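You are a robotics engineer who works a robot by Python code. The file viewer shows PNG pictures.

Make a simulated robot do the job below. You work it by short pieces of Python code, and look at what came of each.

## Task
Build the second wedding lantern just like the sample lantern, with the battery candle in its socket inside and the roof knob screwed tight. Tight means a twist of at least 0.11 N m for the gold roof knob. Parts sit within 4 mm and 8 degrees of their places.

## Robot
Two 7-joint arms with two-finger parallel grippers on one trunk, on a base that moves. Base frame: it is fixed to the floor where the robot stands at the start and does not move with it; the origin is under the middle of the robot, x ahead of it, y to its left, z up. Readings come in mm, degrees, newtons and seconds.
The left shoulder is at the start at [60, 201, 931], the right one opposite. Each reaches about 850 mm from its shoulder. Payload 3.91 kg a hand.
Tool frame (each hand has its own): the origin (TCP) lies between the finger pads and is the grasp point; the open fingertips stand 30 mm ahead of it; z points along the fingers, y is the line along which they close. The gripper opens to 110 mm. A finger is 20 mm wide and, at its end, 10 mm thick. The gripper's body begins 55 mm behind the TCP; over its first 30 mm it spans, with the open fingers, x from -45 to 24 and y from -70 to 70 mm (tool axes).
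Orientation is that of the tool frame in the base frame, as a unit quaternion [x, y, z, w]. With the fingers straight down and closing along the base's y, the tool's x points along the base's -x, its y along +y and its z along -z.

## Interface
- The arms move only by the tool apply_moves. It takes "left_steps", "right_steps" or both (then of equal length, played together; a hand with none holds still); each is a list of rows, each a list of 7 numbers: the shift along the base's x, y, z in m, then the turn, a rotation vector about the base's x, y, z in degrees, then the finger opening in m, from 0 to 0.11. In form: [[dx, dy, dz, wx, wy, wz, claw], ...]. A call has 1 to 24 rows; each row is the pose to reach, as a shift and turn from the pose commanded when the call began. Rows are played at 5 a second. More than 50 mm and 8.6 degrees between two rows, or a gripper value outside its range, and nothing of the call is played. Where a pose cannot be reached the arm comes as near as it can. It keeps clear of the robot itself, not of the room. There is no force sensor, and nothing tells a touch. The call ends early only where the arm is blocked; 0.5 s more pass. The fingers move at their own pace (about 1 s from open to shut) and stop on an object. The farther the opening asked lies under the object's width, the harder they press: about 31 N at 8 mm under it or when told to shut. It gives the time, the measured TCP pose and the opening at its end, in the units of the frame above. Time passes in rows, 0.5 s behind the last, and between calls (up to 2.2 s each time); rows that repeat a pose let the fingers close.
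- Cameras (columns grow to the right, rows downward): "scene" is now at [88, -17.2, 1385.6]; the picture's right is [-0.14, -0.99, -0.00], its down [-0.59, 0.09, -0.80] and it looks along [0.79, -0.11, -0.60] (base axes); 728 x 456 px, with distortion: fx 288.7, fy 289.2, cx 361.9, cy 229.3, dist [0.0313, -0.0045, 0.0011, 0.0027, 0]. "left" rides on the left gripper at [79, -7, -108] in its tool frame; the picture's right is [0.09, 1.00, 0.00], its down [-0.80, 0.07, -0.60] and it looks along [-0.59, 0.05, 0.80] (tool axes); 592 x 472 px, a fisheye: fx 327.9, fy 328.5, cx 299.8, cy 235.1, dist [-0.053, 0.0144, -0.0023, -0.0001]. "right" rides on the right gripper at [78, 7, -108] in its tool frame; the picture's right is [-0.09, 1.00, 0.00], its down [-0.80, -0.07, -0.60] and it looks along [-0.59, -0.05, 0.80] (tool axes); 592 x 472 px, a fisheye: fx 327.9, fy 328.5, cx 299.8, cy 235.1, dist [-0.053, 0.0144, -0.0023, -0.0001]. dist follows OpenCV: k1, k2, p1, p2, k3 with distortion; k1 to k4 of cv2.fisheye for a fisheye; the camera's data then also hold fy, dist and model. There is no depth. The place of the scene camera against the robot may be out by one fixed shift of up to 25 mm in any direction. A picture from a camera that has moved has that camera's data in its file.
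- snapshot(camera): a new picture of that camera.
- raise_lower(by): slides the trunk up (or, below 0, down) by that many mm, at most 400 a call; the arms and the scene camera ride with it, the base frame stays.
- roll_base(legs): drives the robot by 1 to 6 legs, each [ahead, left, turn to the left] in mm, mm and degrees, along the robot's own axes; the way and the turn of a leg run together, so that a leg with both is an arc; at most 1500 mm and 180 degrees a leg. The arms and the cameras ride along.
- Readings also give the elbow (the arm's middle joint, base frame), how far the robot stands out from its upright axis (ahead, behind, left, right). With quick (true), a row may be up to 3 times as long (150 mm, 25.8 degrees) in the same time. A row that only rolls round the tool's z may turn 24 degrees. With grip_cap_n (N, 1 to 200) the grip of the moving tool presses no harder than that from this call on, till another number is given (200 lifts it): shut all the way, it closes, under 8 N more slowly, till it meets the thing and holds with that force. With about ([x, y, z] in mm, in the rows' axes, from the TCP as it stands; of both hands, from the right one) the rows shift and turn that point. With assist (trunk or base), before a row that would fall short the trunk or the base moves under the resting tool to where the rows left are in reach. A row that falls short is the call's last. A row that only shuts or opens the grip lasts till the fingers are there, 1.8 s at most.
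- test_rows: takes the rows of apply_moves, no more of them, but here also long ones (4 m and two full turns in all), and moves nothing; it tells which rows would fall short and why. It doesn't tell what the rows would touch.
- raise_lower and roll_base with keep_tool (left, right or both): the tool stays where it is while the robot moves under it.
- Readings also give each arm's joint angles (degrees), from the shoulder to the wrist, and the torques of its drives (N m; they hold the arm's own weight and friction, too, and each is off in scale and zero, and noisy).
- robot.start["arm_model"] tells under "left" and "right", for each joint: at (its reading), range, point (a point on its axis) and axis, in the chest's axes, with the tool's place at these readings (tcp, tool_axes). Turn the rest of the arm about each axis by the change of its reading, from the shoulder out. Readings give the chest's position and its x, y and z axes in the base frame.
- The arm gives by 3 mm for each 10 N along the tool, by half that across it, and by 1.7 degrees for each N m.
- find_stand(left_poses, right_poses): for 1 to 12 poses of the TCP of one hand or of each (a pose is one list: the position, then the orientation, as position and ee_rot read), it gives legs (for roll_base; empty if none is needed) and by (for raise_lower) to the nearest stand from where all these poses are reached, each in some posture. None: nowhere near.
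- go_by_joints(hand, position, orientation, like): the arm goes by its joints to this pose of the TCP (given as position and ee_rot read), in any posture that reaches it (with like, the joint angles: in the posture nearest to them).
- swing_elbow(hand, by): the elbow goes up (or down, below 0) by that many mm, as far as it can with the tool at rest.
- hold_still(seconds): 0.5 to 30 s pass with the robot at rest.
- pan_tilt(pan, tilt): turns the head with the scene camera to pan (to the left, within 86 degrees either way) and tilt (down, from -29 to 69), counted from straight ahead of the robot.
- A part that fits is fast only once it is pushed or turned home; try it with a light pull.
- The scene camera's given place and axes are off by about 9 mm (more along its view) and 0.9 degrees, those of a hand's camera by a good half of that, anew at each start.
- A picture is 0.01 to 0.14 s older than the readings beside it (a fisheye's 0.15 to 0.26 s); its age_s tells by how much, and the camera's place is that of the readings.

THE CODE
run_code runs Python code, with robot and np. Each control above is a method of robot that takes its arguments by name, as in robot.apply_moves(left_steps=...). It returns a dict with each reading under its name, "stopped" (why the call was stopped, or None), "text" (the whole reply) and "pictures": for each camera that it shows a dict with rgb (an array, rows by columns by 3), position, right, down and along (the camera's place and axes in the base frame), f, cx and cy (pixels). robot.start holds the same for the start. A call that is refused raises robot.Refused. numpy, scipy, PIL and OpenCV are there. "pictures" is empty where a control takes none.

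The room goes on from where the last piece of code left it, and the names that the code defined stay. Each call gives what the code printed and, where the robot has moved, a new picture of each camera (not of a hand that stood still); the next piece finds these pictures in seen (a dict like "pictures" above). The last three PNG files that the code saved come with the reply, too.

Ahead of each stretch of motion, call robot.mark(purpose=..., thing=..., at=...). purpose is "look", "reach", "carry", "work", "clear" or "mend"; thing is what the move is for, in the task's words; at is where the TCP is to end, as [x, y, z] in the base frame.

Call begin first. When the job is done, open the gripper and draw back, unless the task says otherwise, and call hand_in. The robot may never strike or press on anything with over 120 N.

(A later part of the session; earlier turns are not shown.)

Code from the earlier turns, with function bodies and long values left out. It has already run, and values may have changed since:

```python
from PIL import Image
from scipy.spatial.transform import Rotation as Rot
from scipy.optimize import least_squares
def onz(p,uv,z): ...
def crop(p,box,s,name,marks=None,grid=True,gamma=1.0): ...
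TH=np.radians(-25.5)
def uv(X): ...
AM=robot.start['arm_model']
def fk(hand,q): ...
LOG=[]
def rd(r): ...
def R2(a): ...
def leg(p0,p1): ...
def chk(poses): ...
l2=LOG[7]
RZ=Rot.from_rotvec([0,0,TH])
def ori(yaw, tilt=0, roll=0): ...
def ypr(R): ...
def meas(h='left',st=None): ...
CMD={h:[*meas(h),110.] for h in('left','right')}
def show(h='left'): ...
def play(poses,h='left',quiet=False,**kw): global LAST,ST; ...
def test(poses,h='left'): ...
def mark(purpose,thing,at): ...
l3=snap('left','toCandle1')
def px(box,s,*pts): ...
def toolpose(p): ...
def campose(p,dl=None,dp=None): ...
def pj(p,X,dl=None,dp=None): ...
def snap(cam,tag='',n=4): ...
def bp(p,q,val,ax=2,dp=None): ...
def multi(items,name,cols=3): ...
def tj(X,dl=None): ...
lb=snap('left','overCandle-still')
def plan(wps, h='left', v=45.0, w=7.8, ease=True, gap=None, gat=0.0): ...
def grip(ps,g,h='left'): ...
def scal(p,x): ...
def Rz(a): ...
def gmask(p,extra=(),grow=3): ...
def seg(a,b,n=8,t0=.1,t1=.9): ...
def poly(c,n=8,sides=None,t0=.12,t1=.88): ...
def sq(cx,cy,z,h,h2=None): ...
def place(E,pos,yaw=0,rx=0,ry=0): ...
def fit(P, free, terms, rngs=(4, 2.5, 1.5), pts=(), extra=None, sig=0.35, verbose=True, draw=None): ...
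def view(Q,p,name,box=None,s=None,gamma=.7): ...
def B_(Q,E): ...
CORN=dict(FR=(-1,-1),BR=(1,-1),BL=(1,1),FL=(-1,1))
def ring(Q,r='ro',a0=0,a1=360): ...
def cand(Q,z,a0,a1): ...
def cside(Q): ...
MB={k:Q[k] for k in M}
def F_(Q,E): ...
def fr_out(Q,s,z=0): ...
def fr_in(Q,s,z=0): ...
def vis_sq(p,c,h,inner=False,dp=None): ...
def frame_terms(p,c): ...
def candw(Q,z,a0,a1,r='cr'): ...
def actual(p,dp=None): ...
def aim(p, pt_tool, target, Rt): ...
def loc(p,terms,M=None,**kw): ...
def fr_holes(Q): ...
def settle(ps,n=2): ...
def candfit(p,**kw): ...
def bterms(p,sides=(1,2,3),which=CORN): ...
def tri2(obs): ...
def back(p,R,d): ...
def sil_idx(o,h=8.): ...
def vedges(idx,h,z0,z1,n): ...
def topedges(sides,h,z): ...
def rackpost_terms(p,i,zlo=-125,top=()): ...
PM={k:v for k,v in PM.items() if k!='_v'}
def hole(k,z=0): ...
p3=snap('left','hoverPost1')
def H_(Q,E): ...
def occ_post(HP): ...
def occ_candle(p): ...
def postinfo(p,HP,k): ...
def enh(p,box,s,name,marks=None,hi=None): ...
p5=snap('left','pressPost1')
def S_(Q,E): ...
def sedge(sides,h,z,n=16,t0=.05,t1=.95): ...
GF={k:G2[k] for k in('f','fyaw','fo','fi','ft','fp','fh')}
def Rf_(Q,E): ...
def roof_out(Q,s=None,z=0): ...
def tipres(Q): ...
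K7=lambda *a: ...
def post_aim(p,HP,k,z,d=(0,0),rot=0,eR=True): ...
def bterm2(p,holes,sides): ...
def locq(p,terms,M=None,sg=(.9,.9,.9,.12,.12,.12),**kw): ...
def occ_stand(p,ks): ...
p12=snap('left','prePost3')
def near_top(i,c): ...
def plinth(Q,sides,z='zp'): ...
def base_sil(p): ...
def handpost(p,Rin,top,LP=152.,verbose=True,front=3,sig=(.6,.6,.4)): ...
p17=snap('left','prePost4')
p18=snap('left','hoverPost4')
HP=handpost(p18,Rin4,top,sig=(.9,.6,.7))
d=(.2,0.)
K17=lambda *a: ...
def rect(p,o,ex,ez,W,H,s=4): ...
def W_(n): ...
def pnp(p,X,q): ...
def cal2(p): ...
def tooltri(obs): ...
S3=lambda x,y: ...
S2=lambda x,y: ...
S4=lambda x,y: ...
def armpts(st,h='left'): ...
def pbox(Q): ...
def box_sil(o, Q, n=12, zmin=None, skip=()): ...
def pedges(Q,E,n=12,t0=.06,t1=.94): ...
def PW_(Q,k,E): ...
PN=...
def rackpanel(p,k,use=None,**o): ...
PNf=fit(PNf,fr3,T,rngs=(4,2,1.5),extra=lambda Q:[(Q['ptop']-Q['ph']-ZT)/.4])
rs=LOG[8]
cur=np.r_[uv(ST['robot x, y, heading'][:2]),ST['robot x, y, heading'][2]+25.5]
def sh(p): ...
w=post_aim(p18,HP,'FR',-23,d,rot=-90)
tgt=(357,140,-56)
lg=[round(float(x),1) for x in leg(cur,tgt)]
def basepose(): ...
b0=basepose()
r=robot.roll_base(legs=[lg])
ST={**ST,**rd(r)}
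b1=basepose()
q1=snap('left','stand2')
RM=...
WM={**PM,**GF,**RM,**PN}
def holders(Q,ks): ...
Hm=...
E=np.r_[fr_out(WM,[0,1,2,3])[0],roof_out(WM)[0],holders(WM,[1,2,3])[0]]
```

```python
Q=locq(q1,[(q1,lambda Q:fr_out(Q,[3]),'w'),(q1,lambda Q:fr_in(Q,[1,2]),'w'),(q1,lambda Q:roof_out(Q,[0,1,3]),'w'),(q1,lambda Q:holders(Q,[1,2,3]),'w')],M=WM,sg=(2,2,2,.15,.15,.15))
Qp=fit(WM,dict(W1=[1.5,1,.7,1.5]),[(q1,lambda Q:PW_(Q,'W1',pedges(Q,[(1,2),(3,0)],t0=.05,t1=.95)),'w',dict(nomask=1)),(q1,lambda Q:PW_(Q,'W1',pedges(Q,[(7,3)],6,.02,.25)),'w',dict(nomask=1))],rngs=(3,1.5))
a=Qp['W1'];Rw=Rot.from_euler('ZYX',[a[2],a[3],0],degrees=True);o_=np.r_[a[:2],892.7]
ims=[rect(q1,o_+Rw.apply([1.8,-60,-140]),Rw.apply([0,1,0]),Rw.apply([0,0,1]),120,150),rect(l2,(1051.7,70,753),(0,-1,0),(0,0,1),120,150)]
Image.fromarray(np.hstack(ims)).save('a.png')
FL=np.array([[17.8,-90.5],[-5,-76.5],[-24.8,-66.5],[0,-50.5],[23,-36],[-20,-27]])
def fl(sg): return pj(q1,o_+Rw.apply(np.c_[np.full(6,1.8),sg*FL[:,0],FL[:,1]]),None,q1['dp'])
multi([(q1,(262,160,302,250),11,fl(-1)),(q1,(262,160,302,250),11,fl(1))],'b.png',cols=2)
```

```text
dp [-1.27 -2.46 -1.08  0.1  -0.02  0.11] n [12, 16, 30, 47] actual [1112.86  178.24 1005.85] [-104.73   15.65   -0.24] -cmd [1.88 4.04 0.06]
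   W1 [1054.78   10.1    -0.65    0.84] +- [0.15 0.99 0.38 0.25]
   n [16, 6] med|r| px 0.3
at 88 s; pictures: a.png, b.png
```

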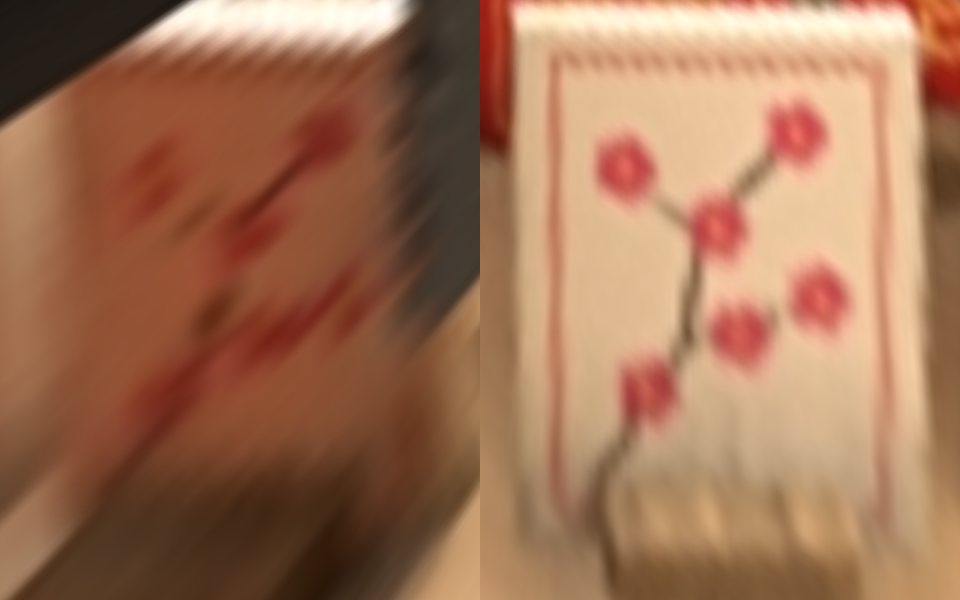

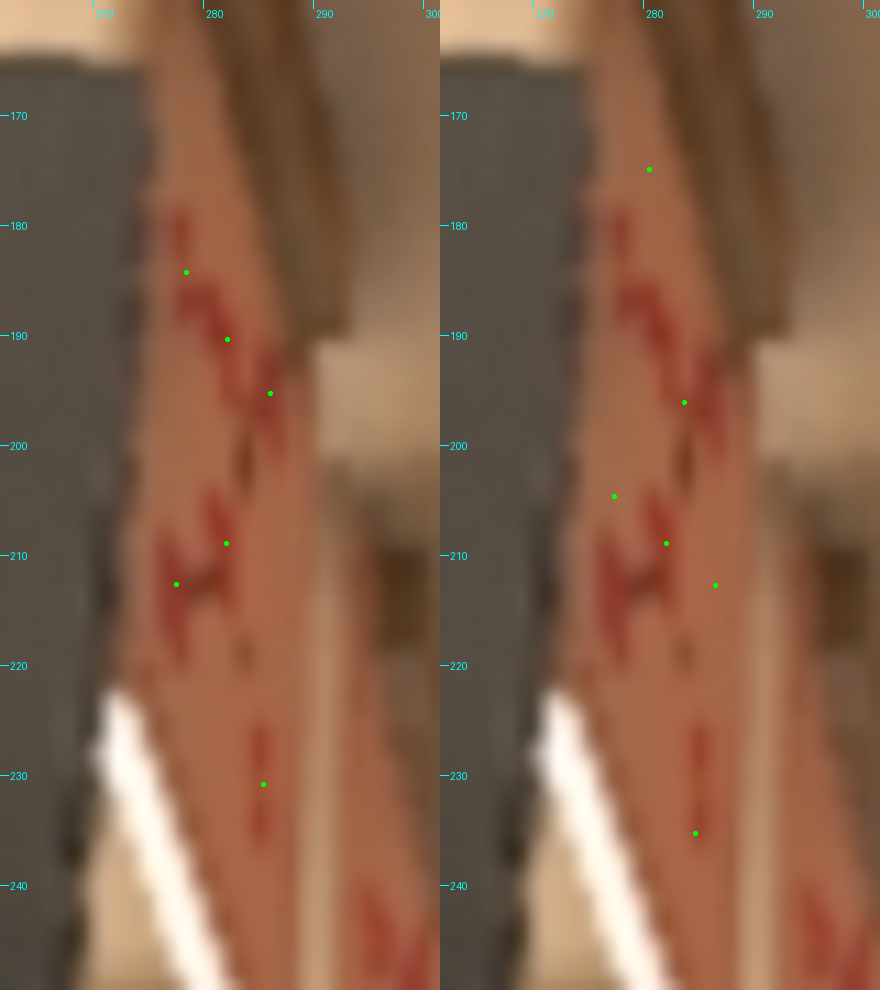

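```python
PN['W1']=np.array([1054.7,10.,-.6,.8]);WM['W1']=PN['W1']
TAU=44.;S0_=13.;Z0_=4.
def pgrasp(k):
    a=WM[k];Rp=Rot.from_euler('ZYX',[a[2],a[3],0],degrees=True)
    return np.r_[a[:2],WM['ptop']]+Rp.apply([0,-S0_,Z0_]),Rp*ori(-90,TAU),Rp
g,Rg,Rp=pgrasp('W1')
w=aim(q1,np.zeros(3),back(g,Rg,50),Rg)
ps=plan([w],gap=24);test(ps)
mark('reach','white panel',g)
play(settle(ps))
q2=snap('left','preW1')
```

```text
6 rows: every row is in reach
t=90.3 tcp [1054.93   33.3   932.7 ] ypr [-90.78  44.11  -0.92] gap 24.6 | meas-cmd [1.32 5.61 0.09] [0.29 0.26 0.09]
   q [72.5, 42.8, 34.1, 79.1, 12.3, 46.5, -97.6] tq [-2.67, -17.38, 5.01, -2.91, 0.58, 0.06, 0.04] elbow [ 834.48  306.4  1258.8 ] chest z 1100.8 stopped None
at 90 s; pictures: scene, left
```

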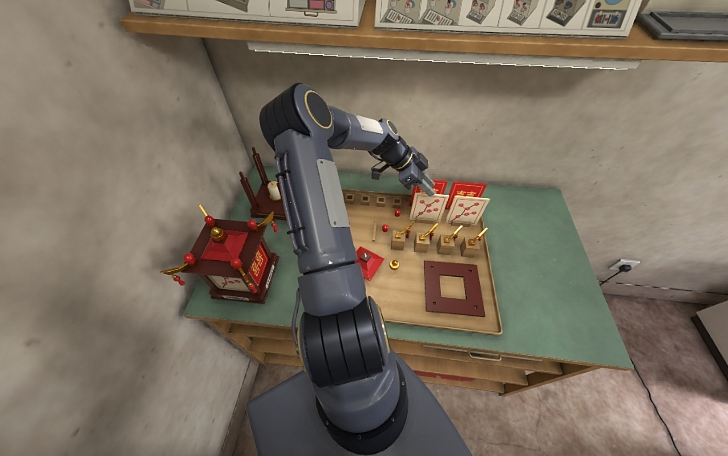

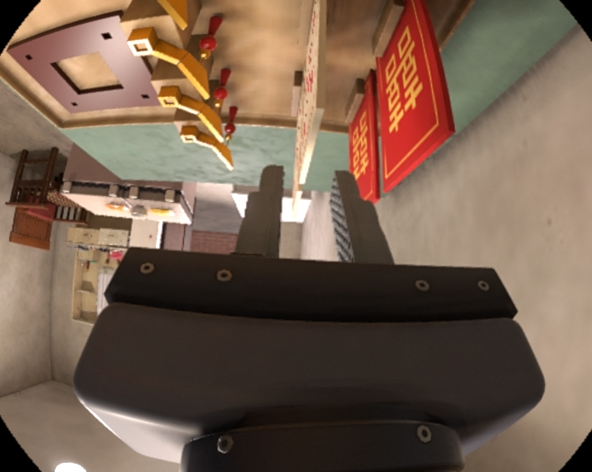

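```python
q2['dp']=np.zeros(6)
def topE(k): return lambda Q:PW_(Q,k,pedges(Q,[(1,2),(3,0)],t0=.08,t1=.92))
Q=locq(q2,[(q2,lambda Q:fr_out(Q,[0,3]),'w'),(q2,lambda Q:fr_in(Q,[1,2]),'w'),(q2,lambda Q:fr_holes(Q),'w',dict(rng=2))],M=WM,sg=(1,1,1,.12,.12,.12))
Qp=fit(WM,dict(W1=[1.5,1,.7,1.],R1=[1.5,1,.7,1.],ptop=1),[(q2,topE('W1'),'w'),(q2,lambda Q:PW_(Q,'W1',pedges(Q,[(2,6),(3,7)],10,.04,.8)),'w'),rackpanel(q2,'R1')],rngs=(3,1.5))
Qp['_v']+=Q['_v'];view(Qp,q2,'a.png',box=(270,0,470,230),s=5)
```

```text
dp [ 1.14  2.81 -1.98  0.    0.05 -0.03] n [27, 16, 48] actual [1057.26   36.3   932.  ] [-90.78  44.13  -0.86] -cmd [ 3.65  8.61 -0.61]
   W1 [1055.96    9.68   -0.4     3.92] +- [0.08 0.97 0.15 0.29]
   R1 [1114.58   11.53   -1.64    1.07] +- [0.36 0.76 0.16 0.15]
   ptop 893.98 +- 0.36
   n [22, 9, 31] med|r| px 0.261
at 90 s; pictures: a.png
```

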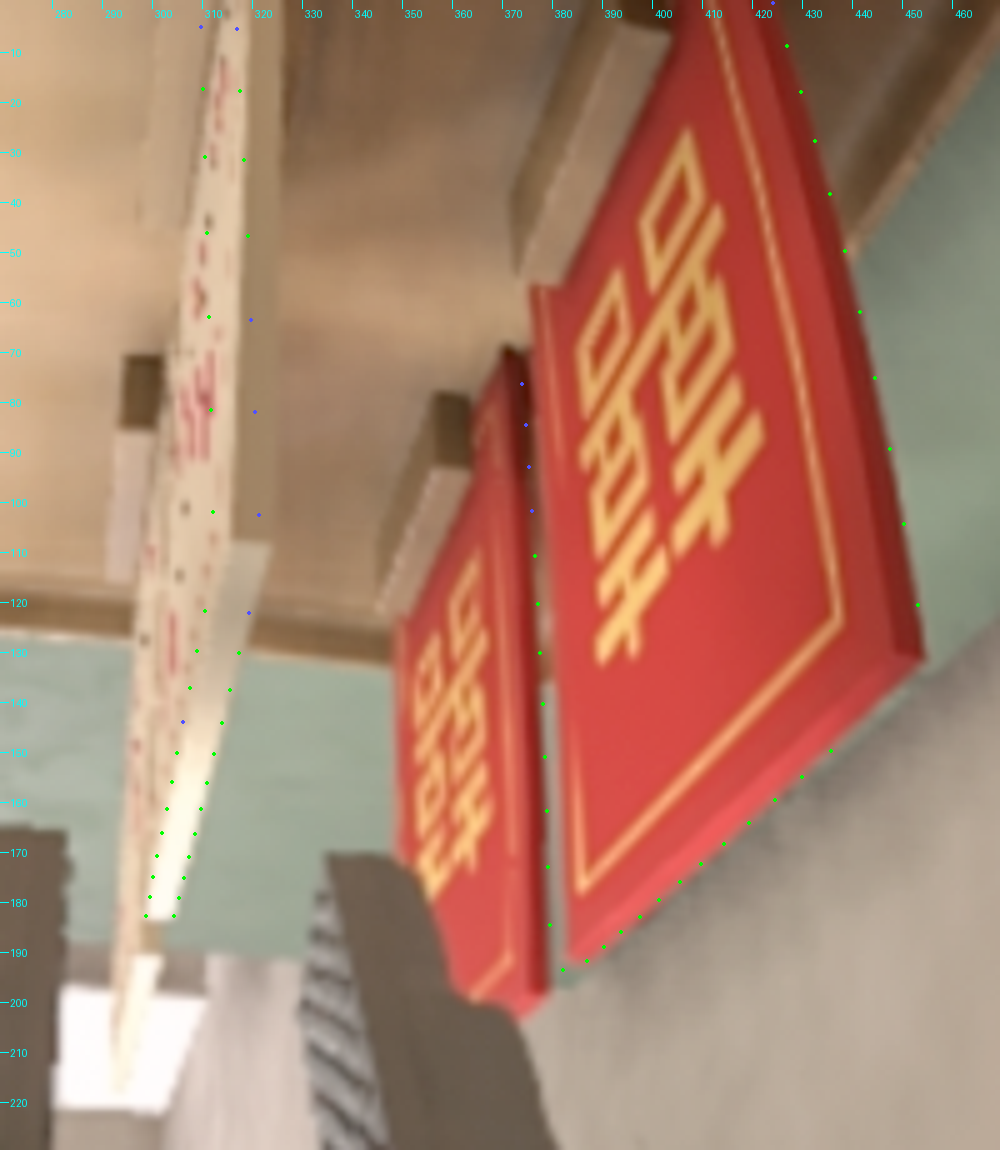

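```python
def avgdp(p):
    t0,R0_=toolpose(p);tm,Rm=meas(p['cam'],p['rd']);return np.r_[(tm-t0)/2,np.degrees((Rm*R0_.inv()).as_rotvec())/2]
q2['dp']=avgdp(q2);print(q2['dp'])
KQ=lambda *a:px((270,0),5,*a)
def corner(k,i): return lambda Q:PW_(Q,k,pbox(Q)[i])
pp=[(q2,corner('W1',2),'w',KQ((271,543))[0],.3),(q2,corner('W1',3),'w',KQ((230,540))[0],.4),(q2,corner('W1',0),'w',KQ((144,919))[0],.3),(q2,corner('W1',1),'w',KQ((175,921))[0],.3),
    (q2,corner('R1',2),'w',KQ((927,661))[0],.4),(q2,corner('R1',1),'w',KQ((572,968))[0],.5),(q2,corner('R1',4),'w',KQ((529,284))[0],.5)]
Qp=fit(WM,dict(W1=[3,3,1,1.],R1=[3,3,1,1.],ptop=3),[(q2,lambda Q:PW_(Q,'W1',pedges(Q,[(2,6),(3,7)],10,.04,.6)),'w',dict(rng=2))],pts=pp,rngs=(.01,2,1.5))
view(Qp,q2,'a.png',box=(270,0,470,230),s=5)
print([np.round(pj(q2,fn(Qp),None,q2['dp'])-q,1) for _,fn,_,q,_ in pp])
```

```text
[-0.6  -0.1  -0.64  0.01  0.05 -0.02]
   W1 [1054.87    8.14   -0.84    1.02] +- [0.15 0.64 0.16 0.14]
   R1 [1113.59    6.73   -2.     -0.3 ] +- [0.43 0.7  0.35 0.31]
   ptop 893.66 +- 0.33
   n [15] med|r| px 0.232
[array([1. , 0.1]), array([-0.1, -0.2]), array([0.4, 0. ]), array([-0.3, -0. ]), array([-0.1,  0.3]), array([ 0.5, -0.7]), array([-0.1, -1.2])]
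at 90 s; pictures: a.png
```

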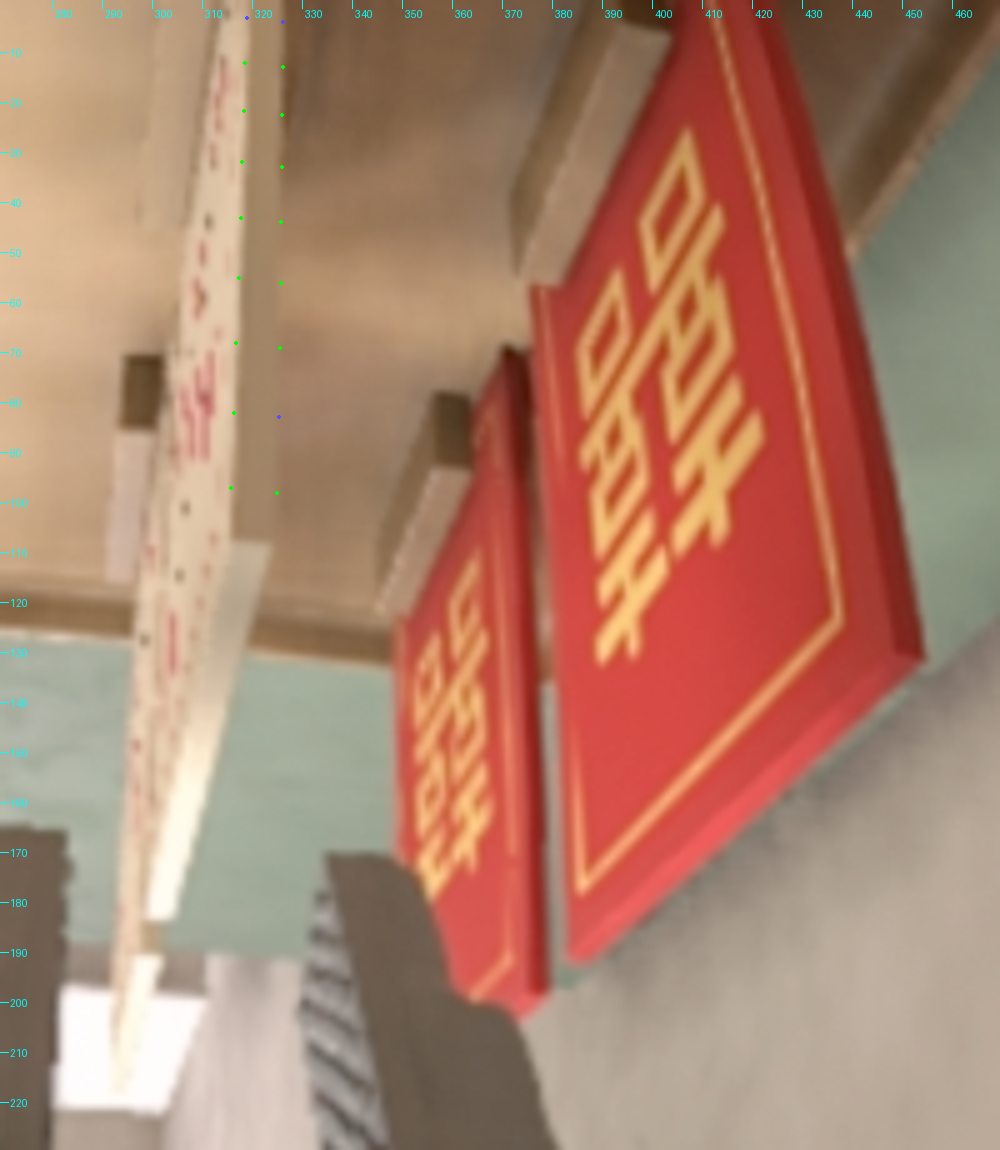

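```python
WM['pt']=1.7;WM['W1']=Qp['W1'];WM['ptop']=Qp['ptop']
g,Rg,Rp=pgrasp('W1')
w=aim(q2,np.zeros(3),g,Rg)
play(settle(grip(plan([w],v=20),0),2),grip_cap_n=40)
q3=snap('left','gripW1')
crop(q3,(260,0,380,270),4.5,'a.png',gamma=.8)
```

```text
t=92.4 tcp [1055.37   -5.26  897.7 ] ypr [-90.8   44.03  -1.12] gap 2.8 | meas-cmd [2.55 5.3  0.77] [0.24 0.3  0.15]
   q [67.4, 48.4, 32.5, 77.3, 10.9, 41.7, -96.1] tq [-3.1, -17.28, 4.79, -3.06, 0.56, 0.14, 0.06] elbow [ 855.53  288.52 1232.1 ] chest z 1100.7 stopped None
at 92 s; pictures: scene, left, a.png
```

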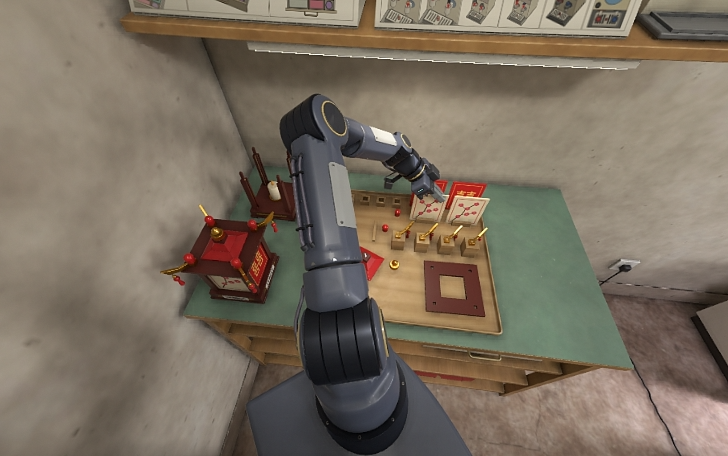

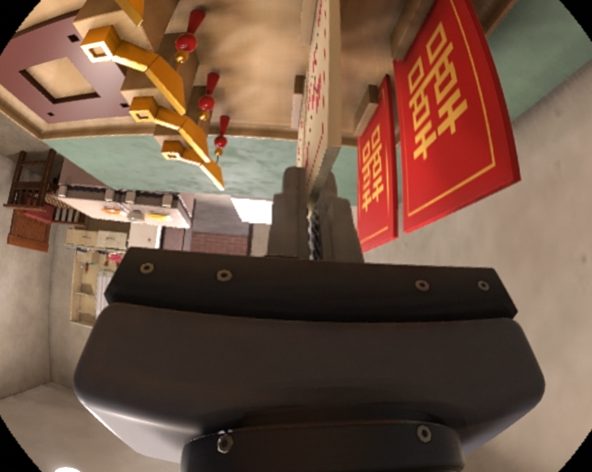

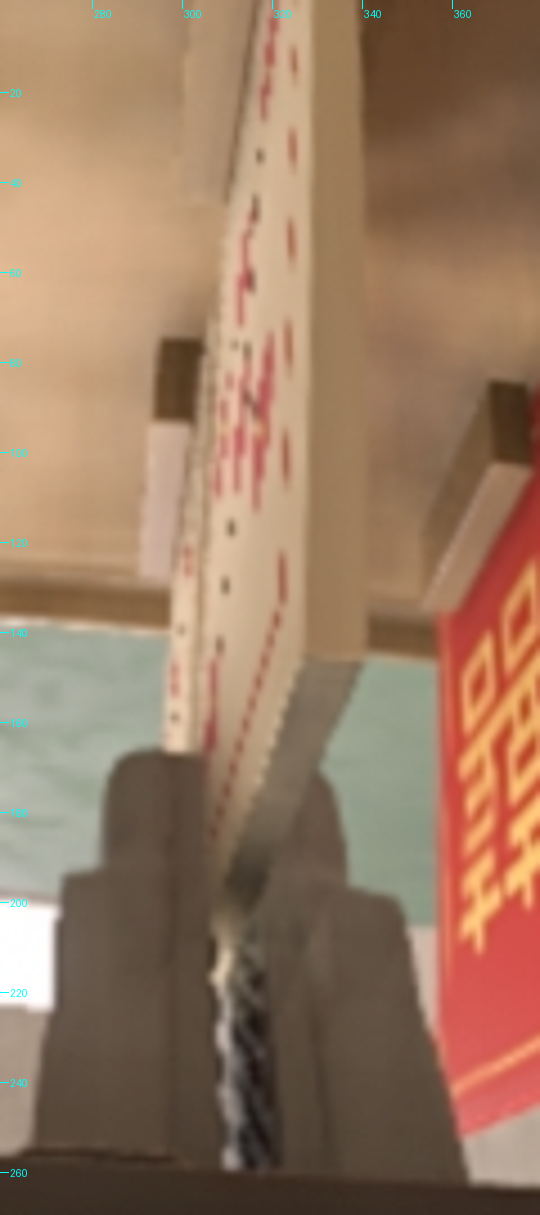

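```python
def chestT(st=None):
    st=st or ST;A=np.array(st['chest axes'],float).T;u_,s_,vt=np.linalg.svd(A);return RZ.inv().as_matrix()@(u_@vt),uv(st['chest position'])
def fkw(q,dz=0):
    A,c=chestT();tcp,Rt,pts=fk('left',q);return A@tcp+c+[0,0,dz],A@Rt,pts@A.T+c+[0,0,dz]
LO,HI=np.array(AM['left']['range']).T
def ik(p,R,q3,q0=None,dz=0):
    q0=np.array(q0 if q0 is not None else ST['left_joint angles'],float)
    def f(x):
        q=np.r_[x[:2],q3,x[2:]];t,Rt,_=fkw(q,dz);return np.r_[t-p,Rot.from_matrix(Rt@R.as_matrix().T).as_rotvec()*300]
    m=[0,1,3,4,5,6];s=least_squares(f,np.clip(q0[m],LO[m]+.1,HI[m]-.1),bounds=(LO[m],HI[m]));return np.r_[s.x[:2],q3,s.x[2:]],np.linalg.norm(s.fun)
def dbox(P,lo,hi): return np.linalg.norm(np.maximum(np.maximum(np.array(lo)-P,P-np.array(hi)),0),axis=-1)
def overhead(q,dz=0):
    _,_,P=fkw(q,dz);a=P[4]+(P[4]-P[5])*.45;S=a+(P[5]-a)*np.linspace(0,1,30)[:,None]
    d=np.minimum(dbox(S,(1024,-270,1274),(1062,440,1310)),dbox(S,(1014,-480,1300),(1290,680,1330)))
    return d.min(),P[3]
def held_pose(HPn,Bc,Rp):
    # tool pose that puts the held panel's bottom middle at Bc with panel orientation Rp
    Rt=Rp*HPn['Rin'].inv();return np.array(Bc,float)-Rt.apply(HPn['Rin'].apply([0,0,-129.])+HPn['ht']),Rt
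Rin=ori(-90,TAU).inv();HN=dict(Rin=Rin,ht=Rin.apply([0,S0_,-Z0_]),hr=np.zeros(3))
def slot(k,z=0,dn=0,ds=0):
    # k: side; returns the point over the slot's middle and the panel orientation (dn: along the panel's x, ds: toward the far end)
    c={'B':(55,0,180),'F':(-55,0,180),'L':(0,55,90),'R':(0,-55,90)}[k];Rp=Rz(MB['byaw']+c[2])
    return B_(MB,np.array([c[0],c[1],z],float))+Rp.apply([dn,-ds,0]),Rp
for k in 'BFLR':
    Bc,Rp=slot(k,137);p_,R_=held_pose(HN,Bc,Rp);print(k,p_,ypr(R_))
    for q3 in(-40,-20,0,20,40):
        q,e=ik(p_,R_,q3,[70,50,0,40,-40,70,40] if k in'BF' else [80,40,0,70,0,30,-30]);print('   ',q.round(),round(e,1),overhead(q))
```

```text
B [1139.79  528.68 1061.99] [89.11 44.   -0.  ]
    [ 58.  46. -40.  37. -17.  66.  75.] 0.0 (np.float64(48.05363300360324), array([ 859.22,  251.01, 1248.96]))
    [ 64.  44. -20.  37. -35.  69.  80.] 0.0 (np.float64(45.078112343149634), array([ 849.23,  277.33, 1257.69]))
    [ 71.  43.   0.  37. -51.  72.  85.] 0.0 (np.float64(45.251733051026164), array([ 840.58,  304.19, 1258.39]))
    [ 78.  44.  20.  37. -66.  77.  87.] 0.0 (np.float64(48.55328948537619), array([ 833.48,  330.63, 1251.54]))
    [ 84.  46.  40.  37. -82.  82.  89.] 0.0 (np.float64(54.3601307666931), array([ 828.3 ,  355.67, 1236.87]))
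F [1029.81  530.4  1061.99] [89.11 44.   -0.  ]
    [ 49.  26. -40.  75. -34.  49.  86.] 0.0 (np.float64(54.34684499068352), array([ 789.17,  239.95, 1345.75]))
    [ 62.  23. -20.  75. -47.  54.  93.] 0.0 (np.float64(54.75375755738517), array([ 774.89,  272.69, 1351.52]))
    [ 76.  22.   0.  75. -56.  58.  97.] 0.0 (np.float64(55.315618255130886), array([ 763.31,  302.14, 1351.29]))
    [ 89.  23.  20.  75. -65.  63. 101.] 0.0 (np.float64(56.2483673876961), array([ 752.88,  331.56, 1346.13]))
    [102.  26.  40.  75. -74.  69. 103.] 0.0 (np.float64(57.782774976500875), array([ 742.7 ,  364.23, 1334.36]))
L [1098.45  571.33 1061.99] [-0.89 44.   -0.  ]
    [ 78.  33. -40.  63.  75.  56. -81.] 0.0 (np.float64(107.52582987054544), array([ 800.83,  320.73, 1305.72]))
    [ 89.  30. -20.  63.  62.  50. -78.] 0.0 (np.float64(107.52449683364239), array([ 775.1 ,  344.36, 1319.05]))
    [100.  29.   0.  63.  49.  45. -73.] 0.0 (np.float64(107.52262170545191), array([ 751.56,  367.98, 1324.4 ]))
    [112.  30.  20.  63.  35.  40. -66.] 0.0 (np.float64(107.52023193533144), array([ 728.69,  392.81, 1323.19]))
    [123.  33.  40.  63.  16.  37. -56.] 0.0 (np.float64(107.5174559642813), array([ 705.25,  420.53, 1314.24]))
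R [1096.74  461.35 1061.99] [-0.89 44.   -0.  ]
    [ 60.  21. -40.  83.  69.  40. -82.] 0.0 (np.float64(97.88933853930564), array([ 764.12,  268.63, 1361.45]))
    [ 74.  18. -20.  83.  60.  35. -77.] 0.0 (np.float64(97.88717706335446), array([ 745.54,  294.21, 1367.61]))
    [ 89.  17.   0.  83.  50.  30. -72.] 0.0 (np.float64(97.88453105589467), array([ 730.15,  316.86, 1369.19]))
    [104.  18.  20.  83.  38.  27. -65.] 0.0 (np.float64(97.88111716547697), array([ 715.43,  339.93, 1367.37]))
    [119.  21.  40.  83.  21.  24. -53.] 0.0 (np.float64(97.87652664774185), array([ 699.29,  367.06, 1360.93]))
at 92 s; pictures: none, as the robot has not moved
```

```python
for k in 'BF':
    Bc,Rp=slot(k,135);p_,R_=held_pose(HN,Bc,Rp)
    for dz in(-40,-70,-100,-130):
        out=[]
        for q3 in(-20,0,20,40,60):
            q,e=ik(p_,R_,q3,[70,50,0,40,-40,70,40],dz);out.append((q3,int(q[3]),round(e),int(overhead(q,dz)[0])))
        print(k,dz,out)
for dz in (-70,-100):
    for k in 'BFLR':
        Bc,Rp=slot(k,0);p_,R_=held_pose(HN,Bc,Rp);q,e=ik(p_,R_,0,[70,50,0,40,-40,70,40] if k in'BF' else [80,40,0,70,0,30,-30],dz);print(dz,k,q.round(),round(e),fkw(q,dz)[2][3])
```

```text
B -40 [(-20, 32, 0, 59), (0, 32, 0, 60), (20, 32, 0, 62), (40, 32, 0, 67), (60, 32, 0, 71)]
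B -70 [(-20, 27, 0, 69), (0, 27, 0, 69), (20, 27, 0, 70), (40, 27, 0, 73), (60, 27, 0, 77)]
B -100 [(-20, 19, 0, 78), (0, 19, 0, 77), (20, 19, 0, 78), (40, 19, 0, 80), (60, 19, 0, 82)]
B -130 [(-20, 2, 1, 89), (0, 2, 1, 89), (20, 2, 1, 89), (40, 2, 1, 89), (60, 2, 1, 89)]
F -40 [(-20, 72, 0, 59), (0, 72, 0, 60), (20, 72, 0, 60), (40, 72, 0, 62), (60, 72, 0, 63)]
F -70 [(-20, 69, 0, 62), (0, 69, 0, 62), (20, 69, 0, 62), (40, 69, 0, 63), (60, 69, 0, 64)]
F -100 [(-20, 66, 0, 63), (0, 66, 0, 64), (20, 66, 0, 64), (40, 66, 0, 65), (60, 66, 0, 65)]
F -130 [(-20, 62, 0, 65), (0, 62, 0, 65), (20, 62, 0, 65), (40, 62, 0, 65), (60, 62, 0, 66)]
-70 B [ 72.  47.   0.  41. -53.  66.  91.] 0 [ 850.52  307.99 1166.3 ]
-70 F [ 76.  29.   0.  78. -61.  53. 106.] 0 [ 787.21  310.89 1255.76]
-70 L [100.  34.   0.  66.  57.  39. -83.] 0 [ 766.2   381.98 1229.13]
-70 R [ 89.  24.   0.  86.  65.  25. -89.] 0 [ 754.88  333.13 1273.7 ]
-100 B [ 72.  45.   0.  40. -52.  69.  88.] 0 [ 845.56  306.28 1147.71]
-100 F [ 76.  26.   0.  77. -59.  55. 102.] 0 [ 776.11  306.83 1238.29]
-100 L [100.  32.   0.  65.  53.  41. -78.] 0 [ 759.38  375.42 1211.56]
-100 R [ 89.  21.   0.  85.  58.  27. -81.] 0 [ 743.43  325.6  1256.25]
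at 92 s; pictures: none, as the robot has not moved
```

```python
c0=CMD['left'];OFFc=np.array([2.2,5.,0.3])
Bc,Rp=slot('B',136,dn=14);pE,RE=held_pose(HN,Bc,Rp);print(pE)
mark('carry','white panel',pE-[0,0,133])
play(plan([(c0[0]+[0,0,28],c0[1]),(c0[0]+[0,25,70],ori(-88,44))],v=30))
r=robot.raise_lower(by=-70,keep_tool='left');ST={**ST,**rd(r)};show()
CMD['right'][0]=CMD['right'][0]+[0,0,-70]
wps=[((1075,120,985),ori(-55,44)),((1105,250,1000),ori(0,44)),((1118,400,1015),ori(62,44)),(pE-OFFc+[-4,-55,-18],ori(87,44)),(pE-OFFc,RE)]
ps=plan(wps,v=42,w=8.3);test(ps)
q=np.array(ST['left_joint angles'])
for p_,R_,_ in ps[::2]:
    q,e=ik(p_,R_,10,q);c=p_+R_.apply(HN['Rin'].apply([[0,-50,-129],[0,50,-129]])+HN['ht']);print(p_.round(),q.round(),round(e),int(overhead(q)[0]),c.round().tolist())
```

```text
[1125.8   528.9  1060.99]
t=93.5 tcp [1055.74   19.29  966.8 ] ypr [-88.12  43.9   -0.52] gap 2.8 | meas-cmd [ 2.91  4.85 -0.13] [ 0.09  0.53 -0.12]
   q [70.6, 38.2, 34.1, 80.9, 13.5, 45.3, -92.8] tq [-3.05, -16.69, 4.75, -3.91, 0.53, 0.04, 0.11] elbow [ 826.34  296.98 1284.5 ] chest z 1100.7 stopped None
t=95.2 tcp [1055.98   19.95  966.8 ] ypr [-87.99  43.93  -0.47] gap 2.8 | meas-cmd [ 3.15  5.52 -0.13] [0.05 0.47 0.01]
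   q [70.0, 30.8, 35.0, 79.1, 14.1, 52.1, -87.6] tq [-2.26, -15.76, 4.57, -4.6, 0.6, -0.09, 0.02] elbow [ 800.91  295.49 1250.3 ] chest z 1030.8 stopped None
24 rows: every row is in reach
[1056.   32.  970.] [ 55.  25.  10.  82.  32.  52. -97.] 0 124 [[1061.0, -5.0, 837.0], [1049.0, 94.0, 837.0]]
[1068.   86.  980.] [ 61.  19.  10.  89.  37.  43. -92.] 0 129 [[1082.0, 52.0, 847.0], [1043.0, 144.0, 847.0]]
[1078.  134.  987.] [ 65.  15.  10.  94.  41.  34. -86.] 0 136 [[1102.0, 105.0, 854.0], [1038.0, 182.0, 854.0]]
[1088.  174.  992.] [ 67.  12.  10.  98.  39.  23. -73.] 0 141 [[1119.0, 154.0, 859.0], [1036.0, 209.0, 859.0]]
[1098.  211.  996.] [ 67.  10.  10.  99.  21.  14. -44.] 0 142 [[1133.0, 201.0, 863.0], [1038.0, 230.0, 863.0]]
[1105.  249. 1000.] [ 67.  10.  10.  99. -34.  12.  22.] 0 139 [[1142.0, 249.0, 867.0], [1042.0, 250.0, 867.0]]
[1110.  288. 1003.] [ 66.  11.  10.  96. -62.  21.  61.] 0 131 [[1145.0, 299.0, 870.0], [1049.0, 271.0, 870.0]]
[1114.  327. 1006.] [ 66.  14.  10.  91. -68.  33.  77.] 0 118 [[1145.0, 347.0, 873.0], [1061.0, 293.0, 873.0]]
[1116.  368. 1010.] [ 66.  18.  10.  83. -67.  46.  85.] 0 103 [[1141.0, 396.0, 877.0], [1075.0, 320.0, 877.0]]
[1118.  410. 1017.] [ 67.  23.  10.  72. -64.  58.  90.] 0 88 [[1133.0, 443.0, 884.0], [1092.0, 352.0, 884.0]]
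[1119.  453. 1036.] [ 69.  30.  10.  56. -60.  73.  91.] 0 70 [[1124.0, 490.0, 903.0], [1111.0, 391.0, 903.0]]
[1123.  513. 1057.] [ 73.  35.  10.  40. -58.  78.  83.] 0 63 [[1124.0, 550.0, 924.0], [1121.0, 450.0, 924.0]]
at 95 s; pictures: scene, right, left
```

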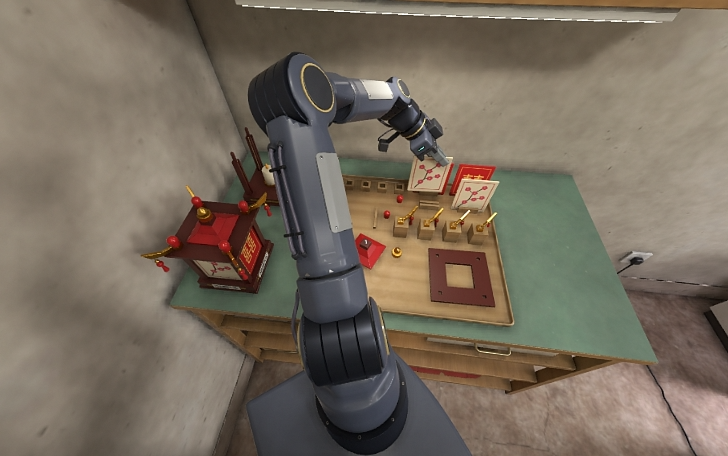

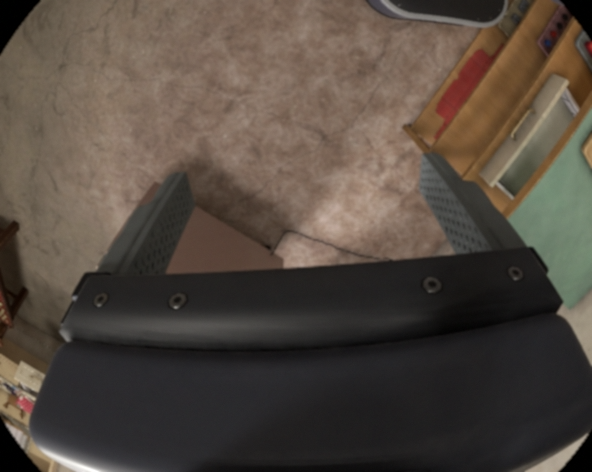

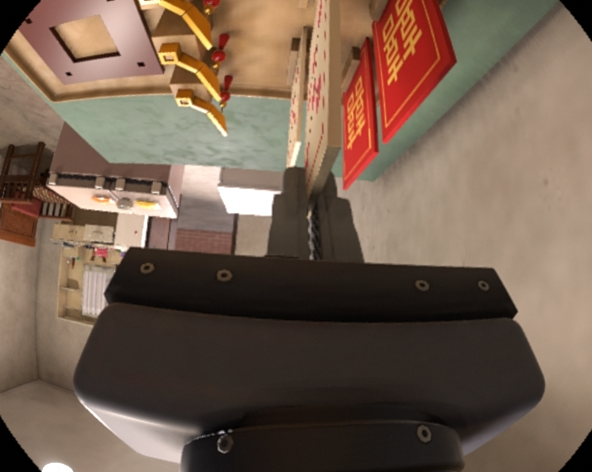

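```python
def obstacles(panels=(),extra=()):
    O=[]
    for k in CORN:
        h=hole(k);O+=[(h-[8,8,0],h+[8,8,131.5]),(h+[-3.6,-3.6,131],h+[3.6,3.6,162])]
    b=MB['b'];O+=[(b-[18,18,0],b+[18,18,56]),(b-[5,5,0],b+[5,5,75]),(b-[75,75,33],b+[75,75,0])]
    O+=[((712,453,760),(872,613,935)),((770,512,935),(814,555,1005))]+[((792+a*55-10,533+c*55-10,930),(792+a*55+10,533+c*55+10,975)) for a,c in CORN.values()]+[((792+a*84-18,533+c*84-18,885),(792+a*84+18,533+c*84+18,965)) for a,c in CORN.values()]
    O+=[((600,690,0),(1300,800,2000)),((1270,-600,0),(1400,800,2000)),((1024,-270,1274),(1062,440,1310)),((1014,-480,1300),(1290,680,1330))]
    for k in panels: a=WM[k];O.append(((a[0]-3,a[1]-50,760),(a[0]+3,a[1]+50,894)))
    return O+list(extra)
def boxpts(lo,hi,st=6):
    g=np.array(np.meshgrid(*[np.linspace(a,b,max(2,int((b-a)/st)+1)) for a,b in zip(lo,hi)])).reshape(3,-1).T;return g[((g==lo)|(g==hi)).any(1)]
HANDP=np.r_[boxpts((-45,-70,-85),(24,70,-55)),boxpts((-45,-70,-112),(36,70,-85)),boxpts((70,-24,-143),(100,5,-112)),boxpts((30,-16,-140),(75,0,-120))]
def fingers(g): return np.r_[boxpts((-10,g/2,14),(10,g/2+10,30),4),boxpts((-10,-g/2-10,14),(10,-g/2,30),4),boxpts((-11,g/2,-55),(11,g/2+15,14),5),boxpts((-11,-g/2-15,-55),(11,-g/2,14),5)]
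def clear(ps,O,load=None,off=None,gap=None,sub=3):
    off=OFFc if off is None else off;seq=[CMD['left']]+list(ps);res={}
    for i,(a,b) in enumerate(zip(seq[:-1],seq[1:])):
        for t in np.arange(1,sub+1)/sub:
            p=a[0]+(b[0]-a[0])*t+off;R=Rot.from_rotvec((b[1]*a[1].inv()).as_rotvec()*t)*a[1]
            for n,P in(('hand',HANDP),('fingers',fingers(b[2] if gap is None else gap)),('load',load)):
                if P is None: continue
                W=p+R.apply(P);d=[dbox(W,*o).min() for o in O];j=int(np.argmin(d))
                if n not in res or d[j]<res[n][0]: res[n]=(round(float(d[j]),1),'row',i,'obst',j)
    print('clearance',res)
def panelpts(HN): return H_(HN,boxpts((-1.7,-50,-129),(1.7,50,0),5))
wps=[((1068,120,985),ori(-55,44)),((1095,245,1000),ori(0,44)),((1104,385,1020),ori(66,44)),((1116,470,1045),ori(87,44)),(pE-OFFc,RE)]
ps=plan(wps,v=42,w=8.3);test(ps);clear(ps,obstacles(['W2','R1','R2']),panelpts(HN),gap=3)
```

```text
24 rows: every row is in reach
clearance {'hand': (74.3, 'row', 23, 'obst', 22), 'fingers': (52.4, 'row', 20, 'obst', 3), 'load': (5.8, 'row', 23, 'obst', 2)}
at 95 s; pictures: scene
```

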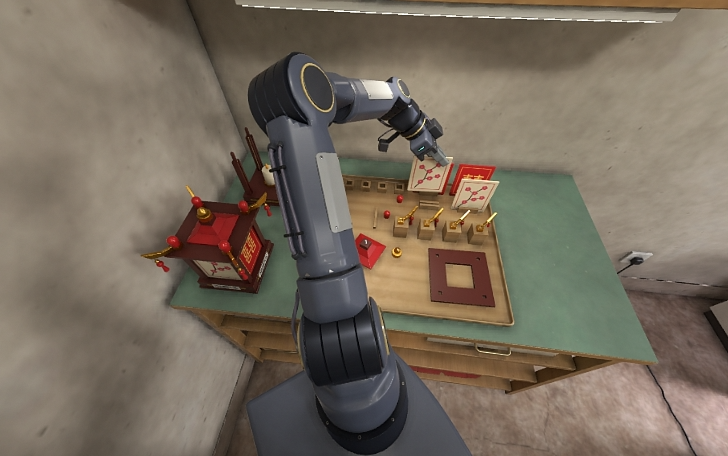

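```python
play(settle(ps))
q4=snap('left','hoverW1')
print(overhead(ST['left_joint angles']))
crop(q4,(200,0,460,220),5.5,'a.png',gamma=.7)
```

```text
t=100.8 tcp [1126.08  528.47 1059.9 ] ypr [88.98 43.95 -0.41] gap 2.8 | meas-cmd [ 2.49  4.57 -0.79] [-0.06 -0.41 -0.13]
   q [53.6, 43.6, -57.5, 35.1, -1.7, 70.9, 65.8] tq [-2.17, -19.48, -2.77, -4.98, -0.73, -0.36, 0.05] elbow [ 851.45  232.95 1196.6 ] chest z 1030.8 stopped None
(np.float64(68.3788980014649), array([ 851.77,  234.24, 1196.17]))
at 101 s; pictures: scene, left, a.png
```

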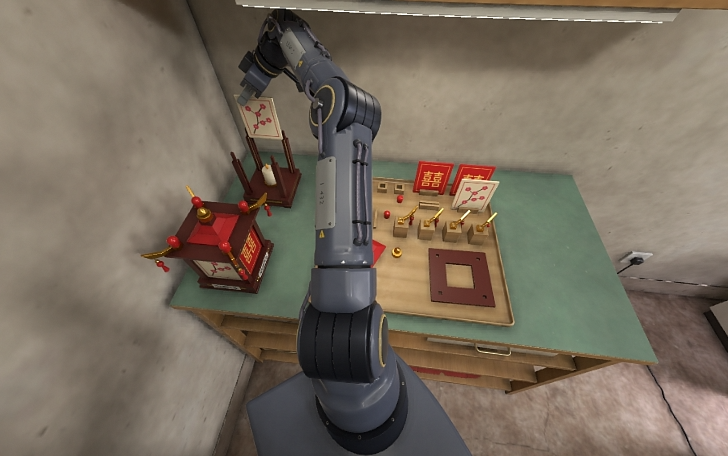

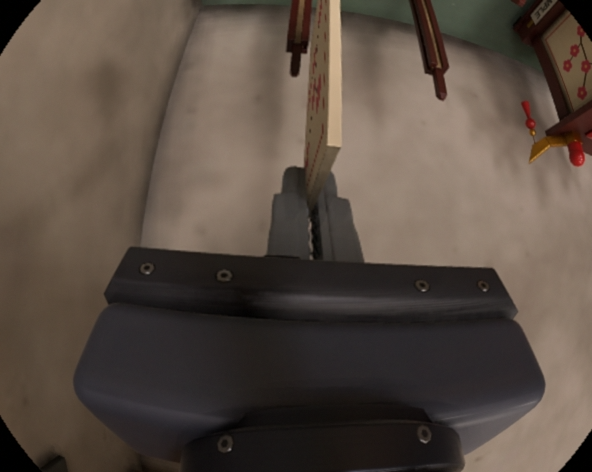

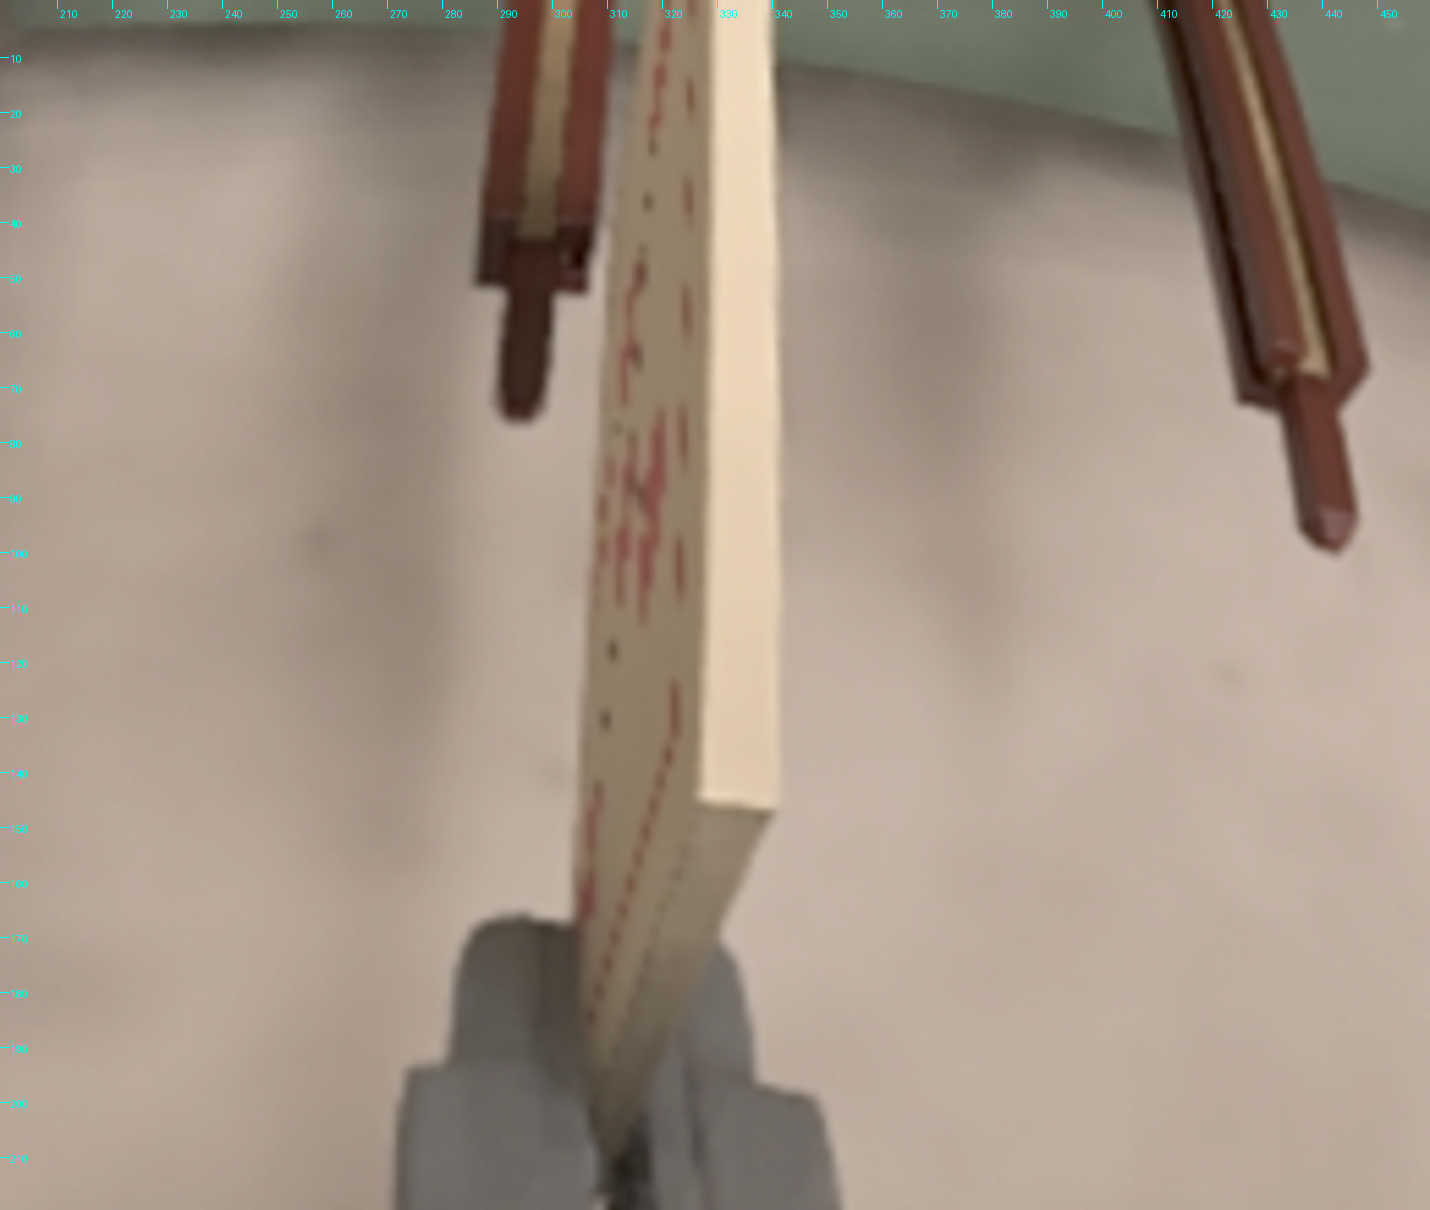

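```python
def handpanel(p,H0,sig=(.7,.25,.7),sr=(.3,.25,.3),verbose=True):
    H=dict(Rin=H0['Rin'],ht=np.array(H0['ht']),hr=np.zeros(3),pt=1.7,pwid=50.,ph=129.);o=dict(nomask=1)
    e=lambda E,n,a,b:(lambda Q:H_(Q,pedges(Q,E,n,a,b)))
    T=[(p,e([(2,6),(3,7)],14,.03,.55),'t',o),(p,e([(2,3)],1,.5,.5),'t',o),(p,lambda Q:H_(Q,seg(pbox(Q)[2],pbox(Q)[3],4,.25,.75)),'t',o),(p,e([(2,1)],8,.03,.22),'t',o),
       (p,e([(0,4)],26,.28,.93),'t',o),(p,e([(4,7)],12,.06,.45),'t',o)]
    return fit(H,dict(ht=sig,hr=sr,pt=.15),T,rngs=(3,1.5,1.2),verbose=verbose,sig=.25)
HW=handpanel(q4,HN)
def stand_terms(p,k,zlo=-60,top=(),pin=True):
    o=campose(p,None,p.get('dp'))[0]-hole(k);idx=sil_idx(o)
    W=lambda Q,E:place(E,hole(k,0)+[Q['T'+k][0],Q['T'+k][1],Q['zs']],MB['byaw'],-np.degrees(Q['T'+k][1]/145),np.degrees(Q['T'+k][0]/145))
    T=[(p,lambda Q:W(Q,vedges(idx,Q['spw'],zlo,-3,14)),'w')]
    if pin: T.append((p,lambda Q:W(Q,vedges(idx,Q['pinw'],14,24,5)),'w'))
    if top: T.append((p,lambda Q:W(Q,topedges(top,Q['spw'],0)),'w',dict(rng=2.5)))
    return T
WM.update(zs=131.,spw=7.85,pinw=3.4,**{'T'+k:np.zeros(2) for k in CORN})
q4['dp']=avgdp(q4);q4['occ']=[tj(H_(HW,pbox(HW)))];q4['msk']=gmask(q4,grow=1)
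k='dp:'+q4['tag'];Q=fit({**WM,k:q4['dp']},{k:[.9,.9,.9,.12,.12,.12],'TBL':.5,'TFL':.5},stand_terms(q4,'BL',top=(0,2))+stand_terms(q4,'FL',top=(2,)),rngs=(4,2,1.5));q4['dp']=Q[k]
def panelinfo(p,H,k,Q=None):
    t,R=actual(p);Bc,Rp=slot(k,131);c=t+R.apply(H_(H,np.array([[0,-50,-129.],[0,50,-129.]])));c=Rp.inv().apply(c-Bc)
    Rr=Rp.inv()*R*H['Rin']*Rot.from_rotvec(np.radians(H['hr']))
    print(f"far corner n {c[0,0]:.2f} s {-c[0,1]-50:.2f} z {c[0,2]:.2f} | near corner n {c[1,0]:.2f} s {-c[1,1]+50:.2f} z {c[1,2]:.2f} | rot",np.degrees(Rr.as_rotvec()),'| act-cmd',t-p['cmd'][0]);return c
panelinfo(q4,HW,'B')
Q['_v']+=HW['_v'];view(Q,q4,'a.png',box=(270,0,460,180),s=7)
```

```text
ht [12.44  0.05 -5.84] +- [0.26 0.09 0.61]
   hr [-0.   -0.25  0.  ] +- [0.21 0.05 0.05]
   pt 1.8 +- 0.02
   n [22, 1, 4, 7, 26, 8] med|r| px 0.205
   dp:hoverW1 [ 0.34 -0.22  0.92  0.07 -0.03 -0.02] +- [0.43 0.54 0.45 0.11 0.09 0.11]
   TBL [-0.08  0.35] +- [0.27 0.39]
   TFL [-0.22  0.02] +- [0.31 0.39]
   n [20, 10, 8, 28, 10, 3] med|r| px 0.154
far corner n 11.31 s -2.37 z 4.53 | near corner n 11.53 s -2.37 z 4.77 | rot [ 0.14  0.19 -0.13] | act-cmd [4.37 2.93 0.36]
at 101 s; pictures: a.png
```

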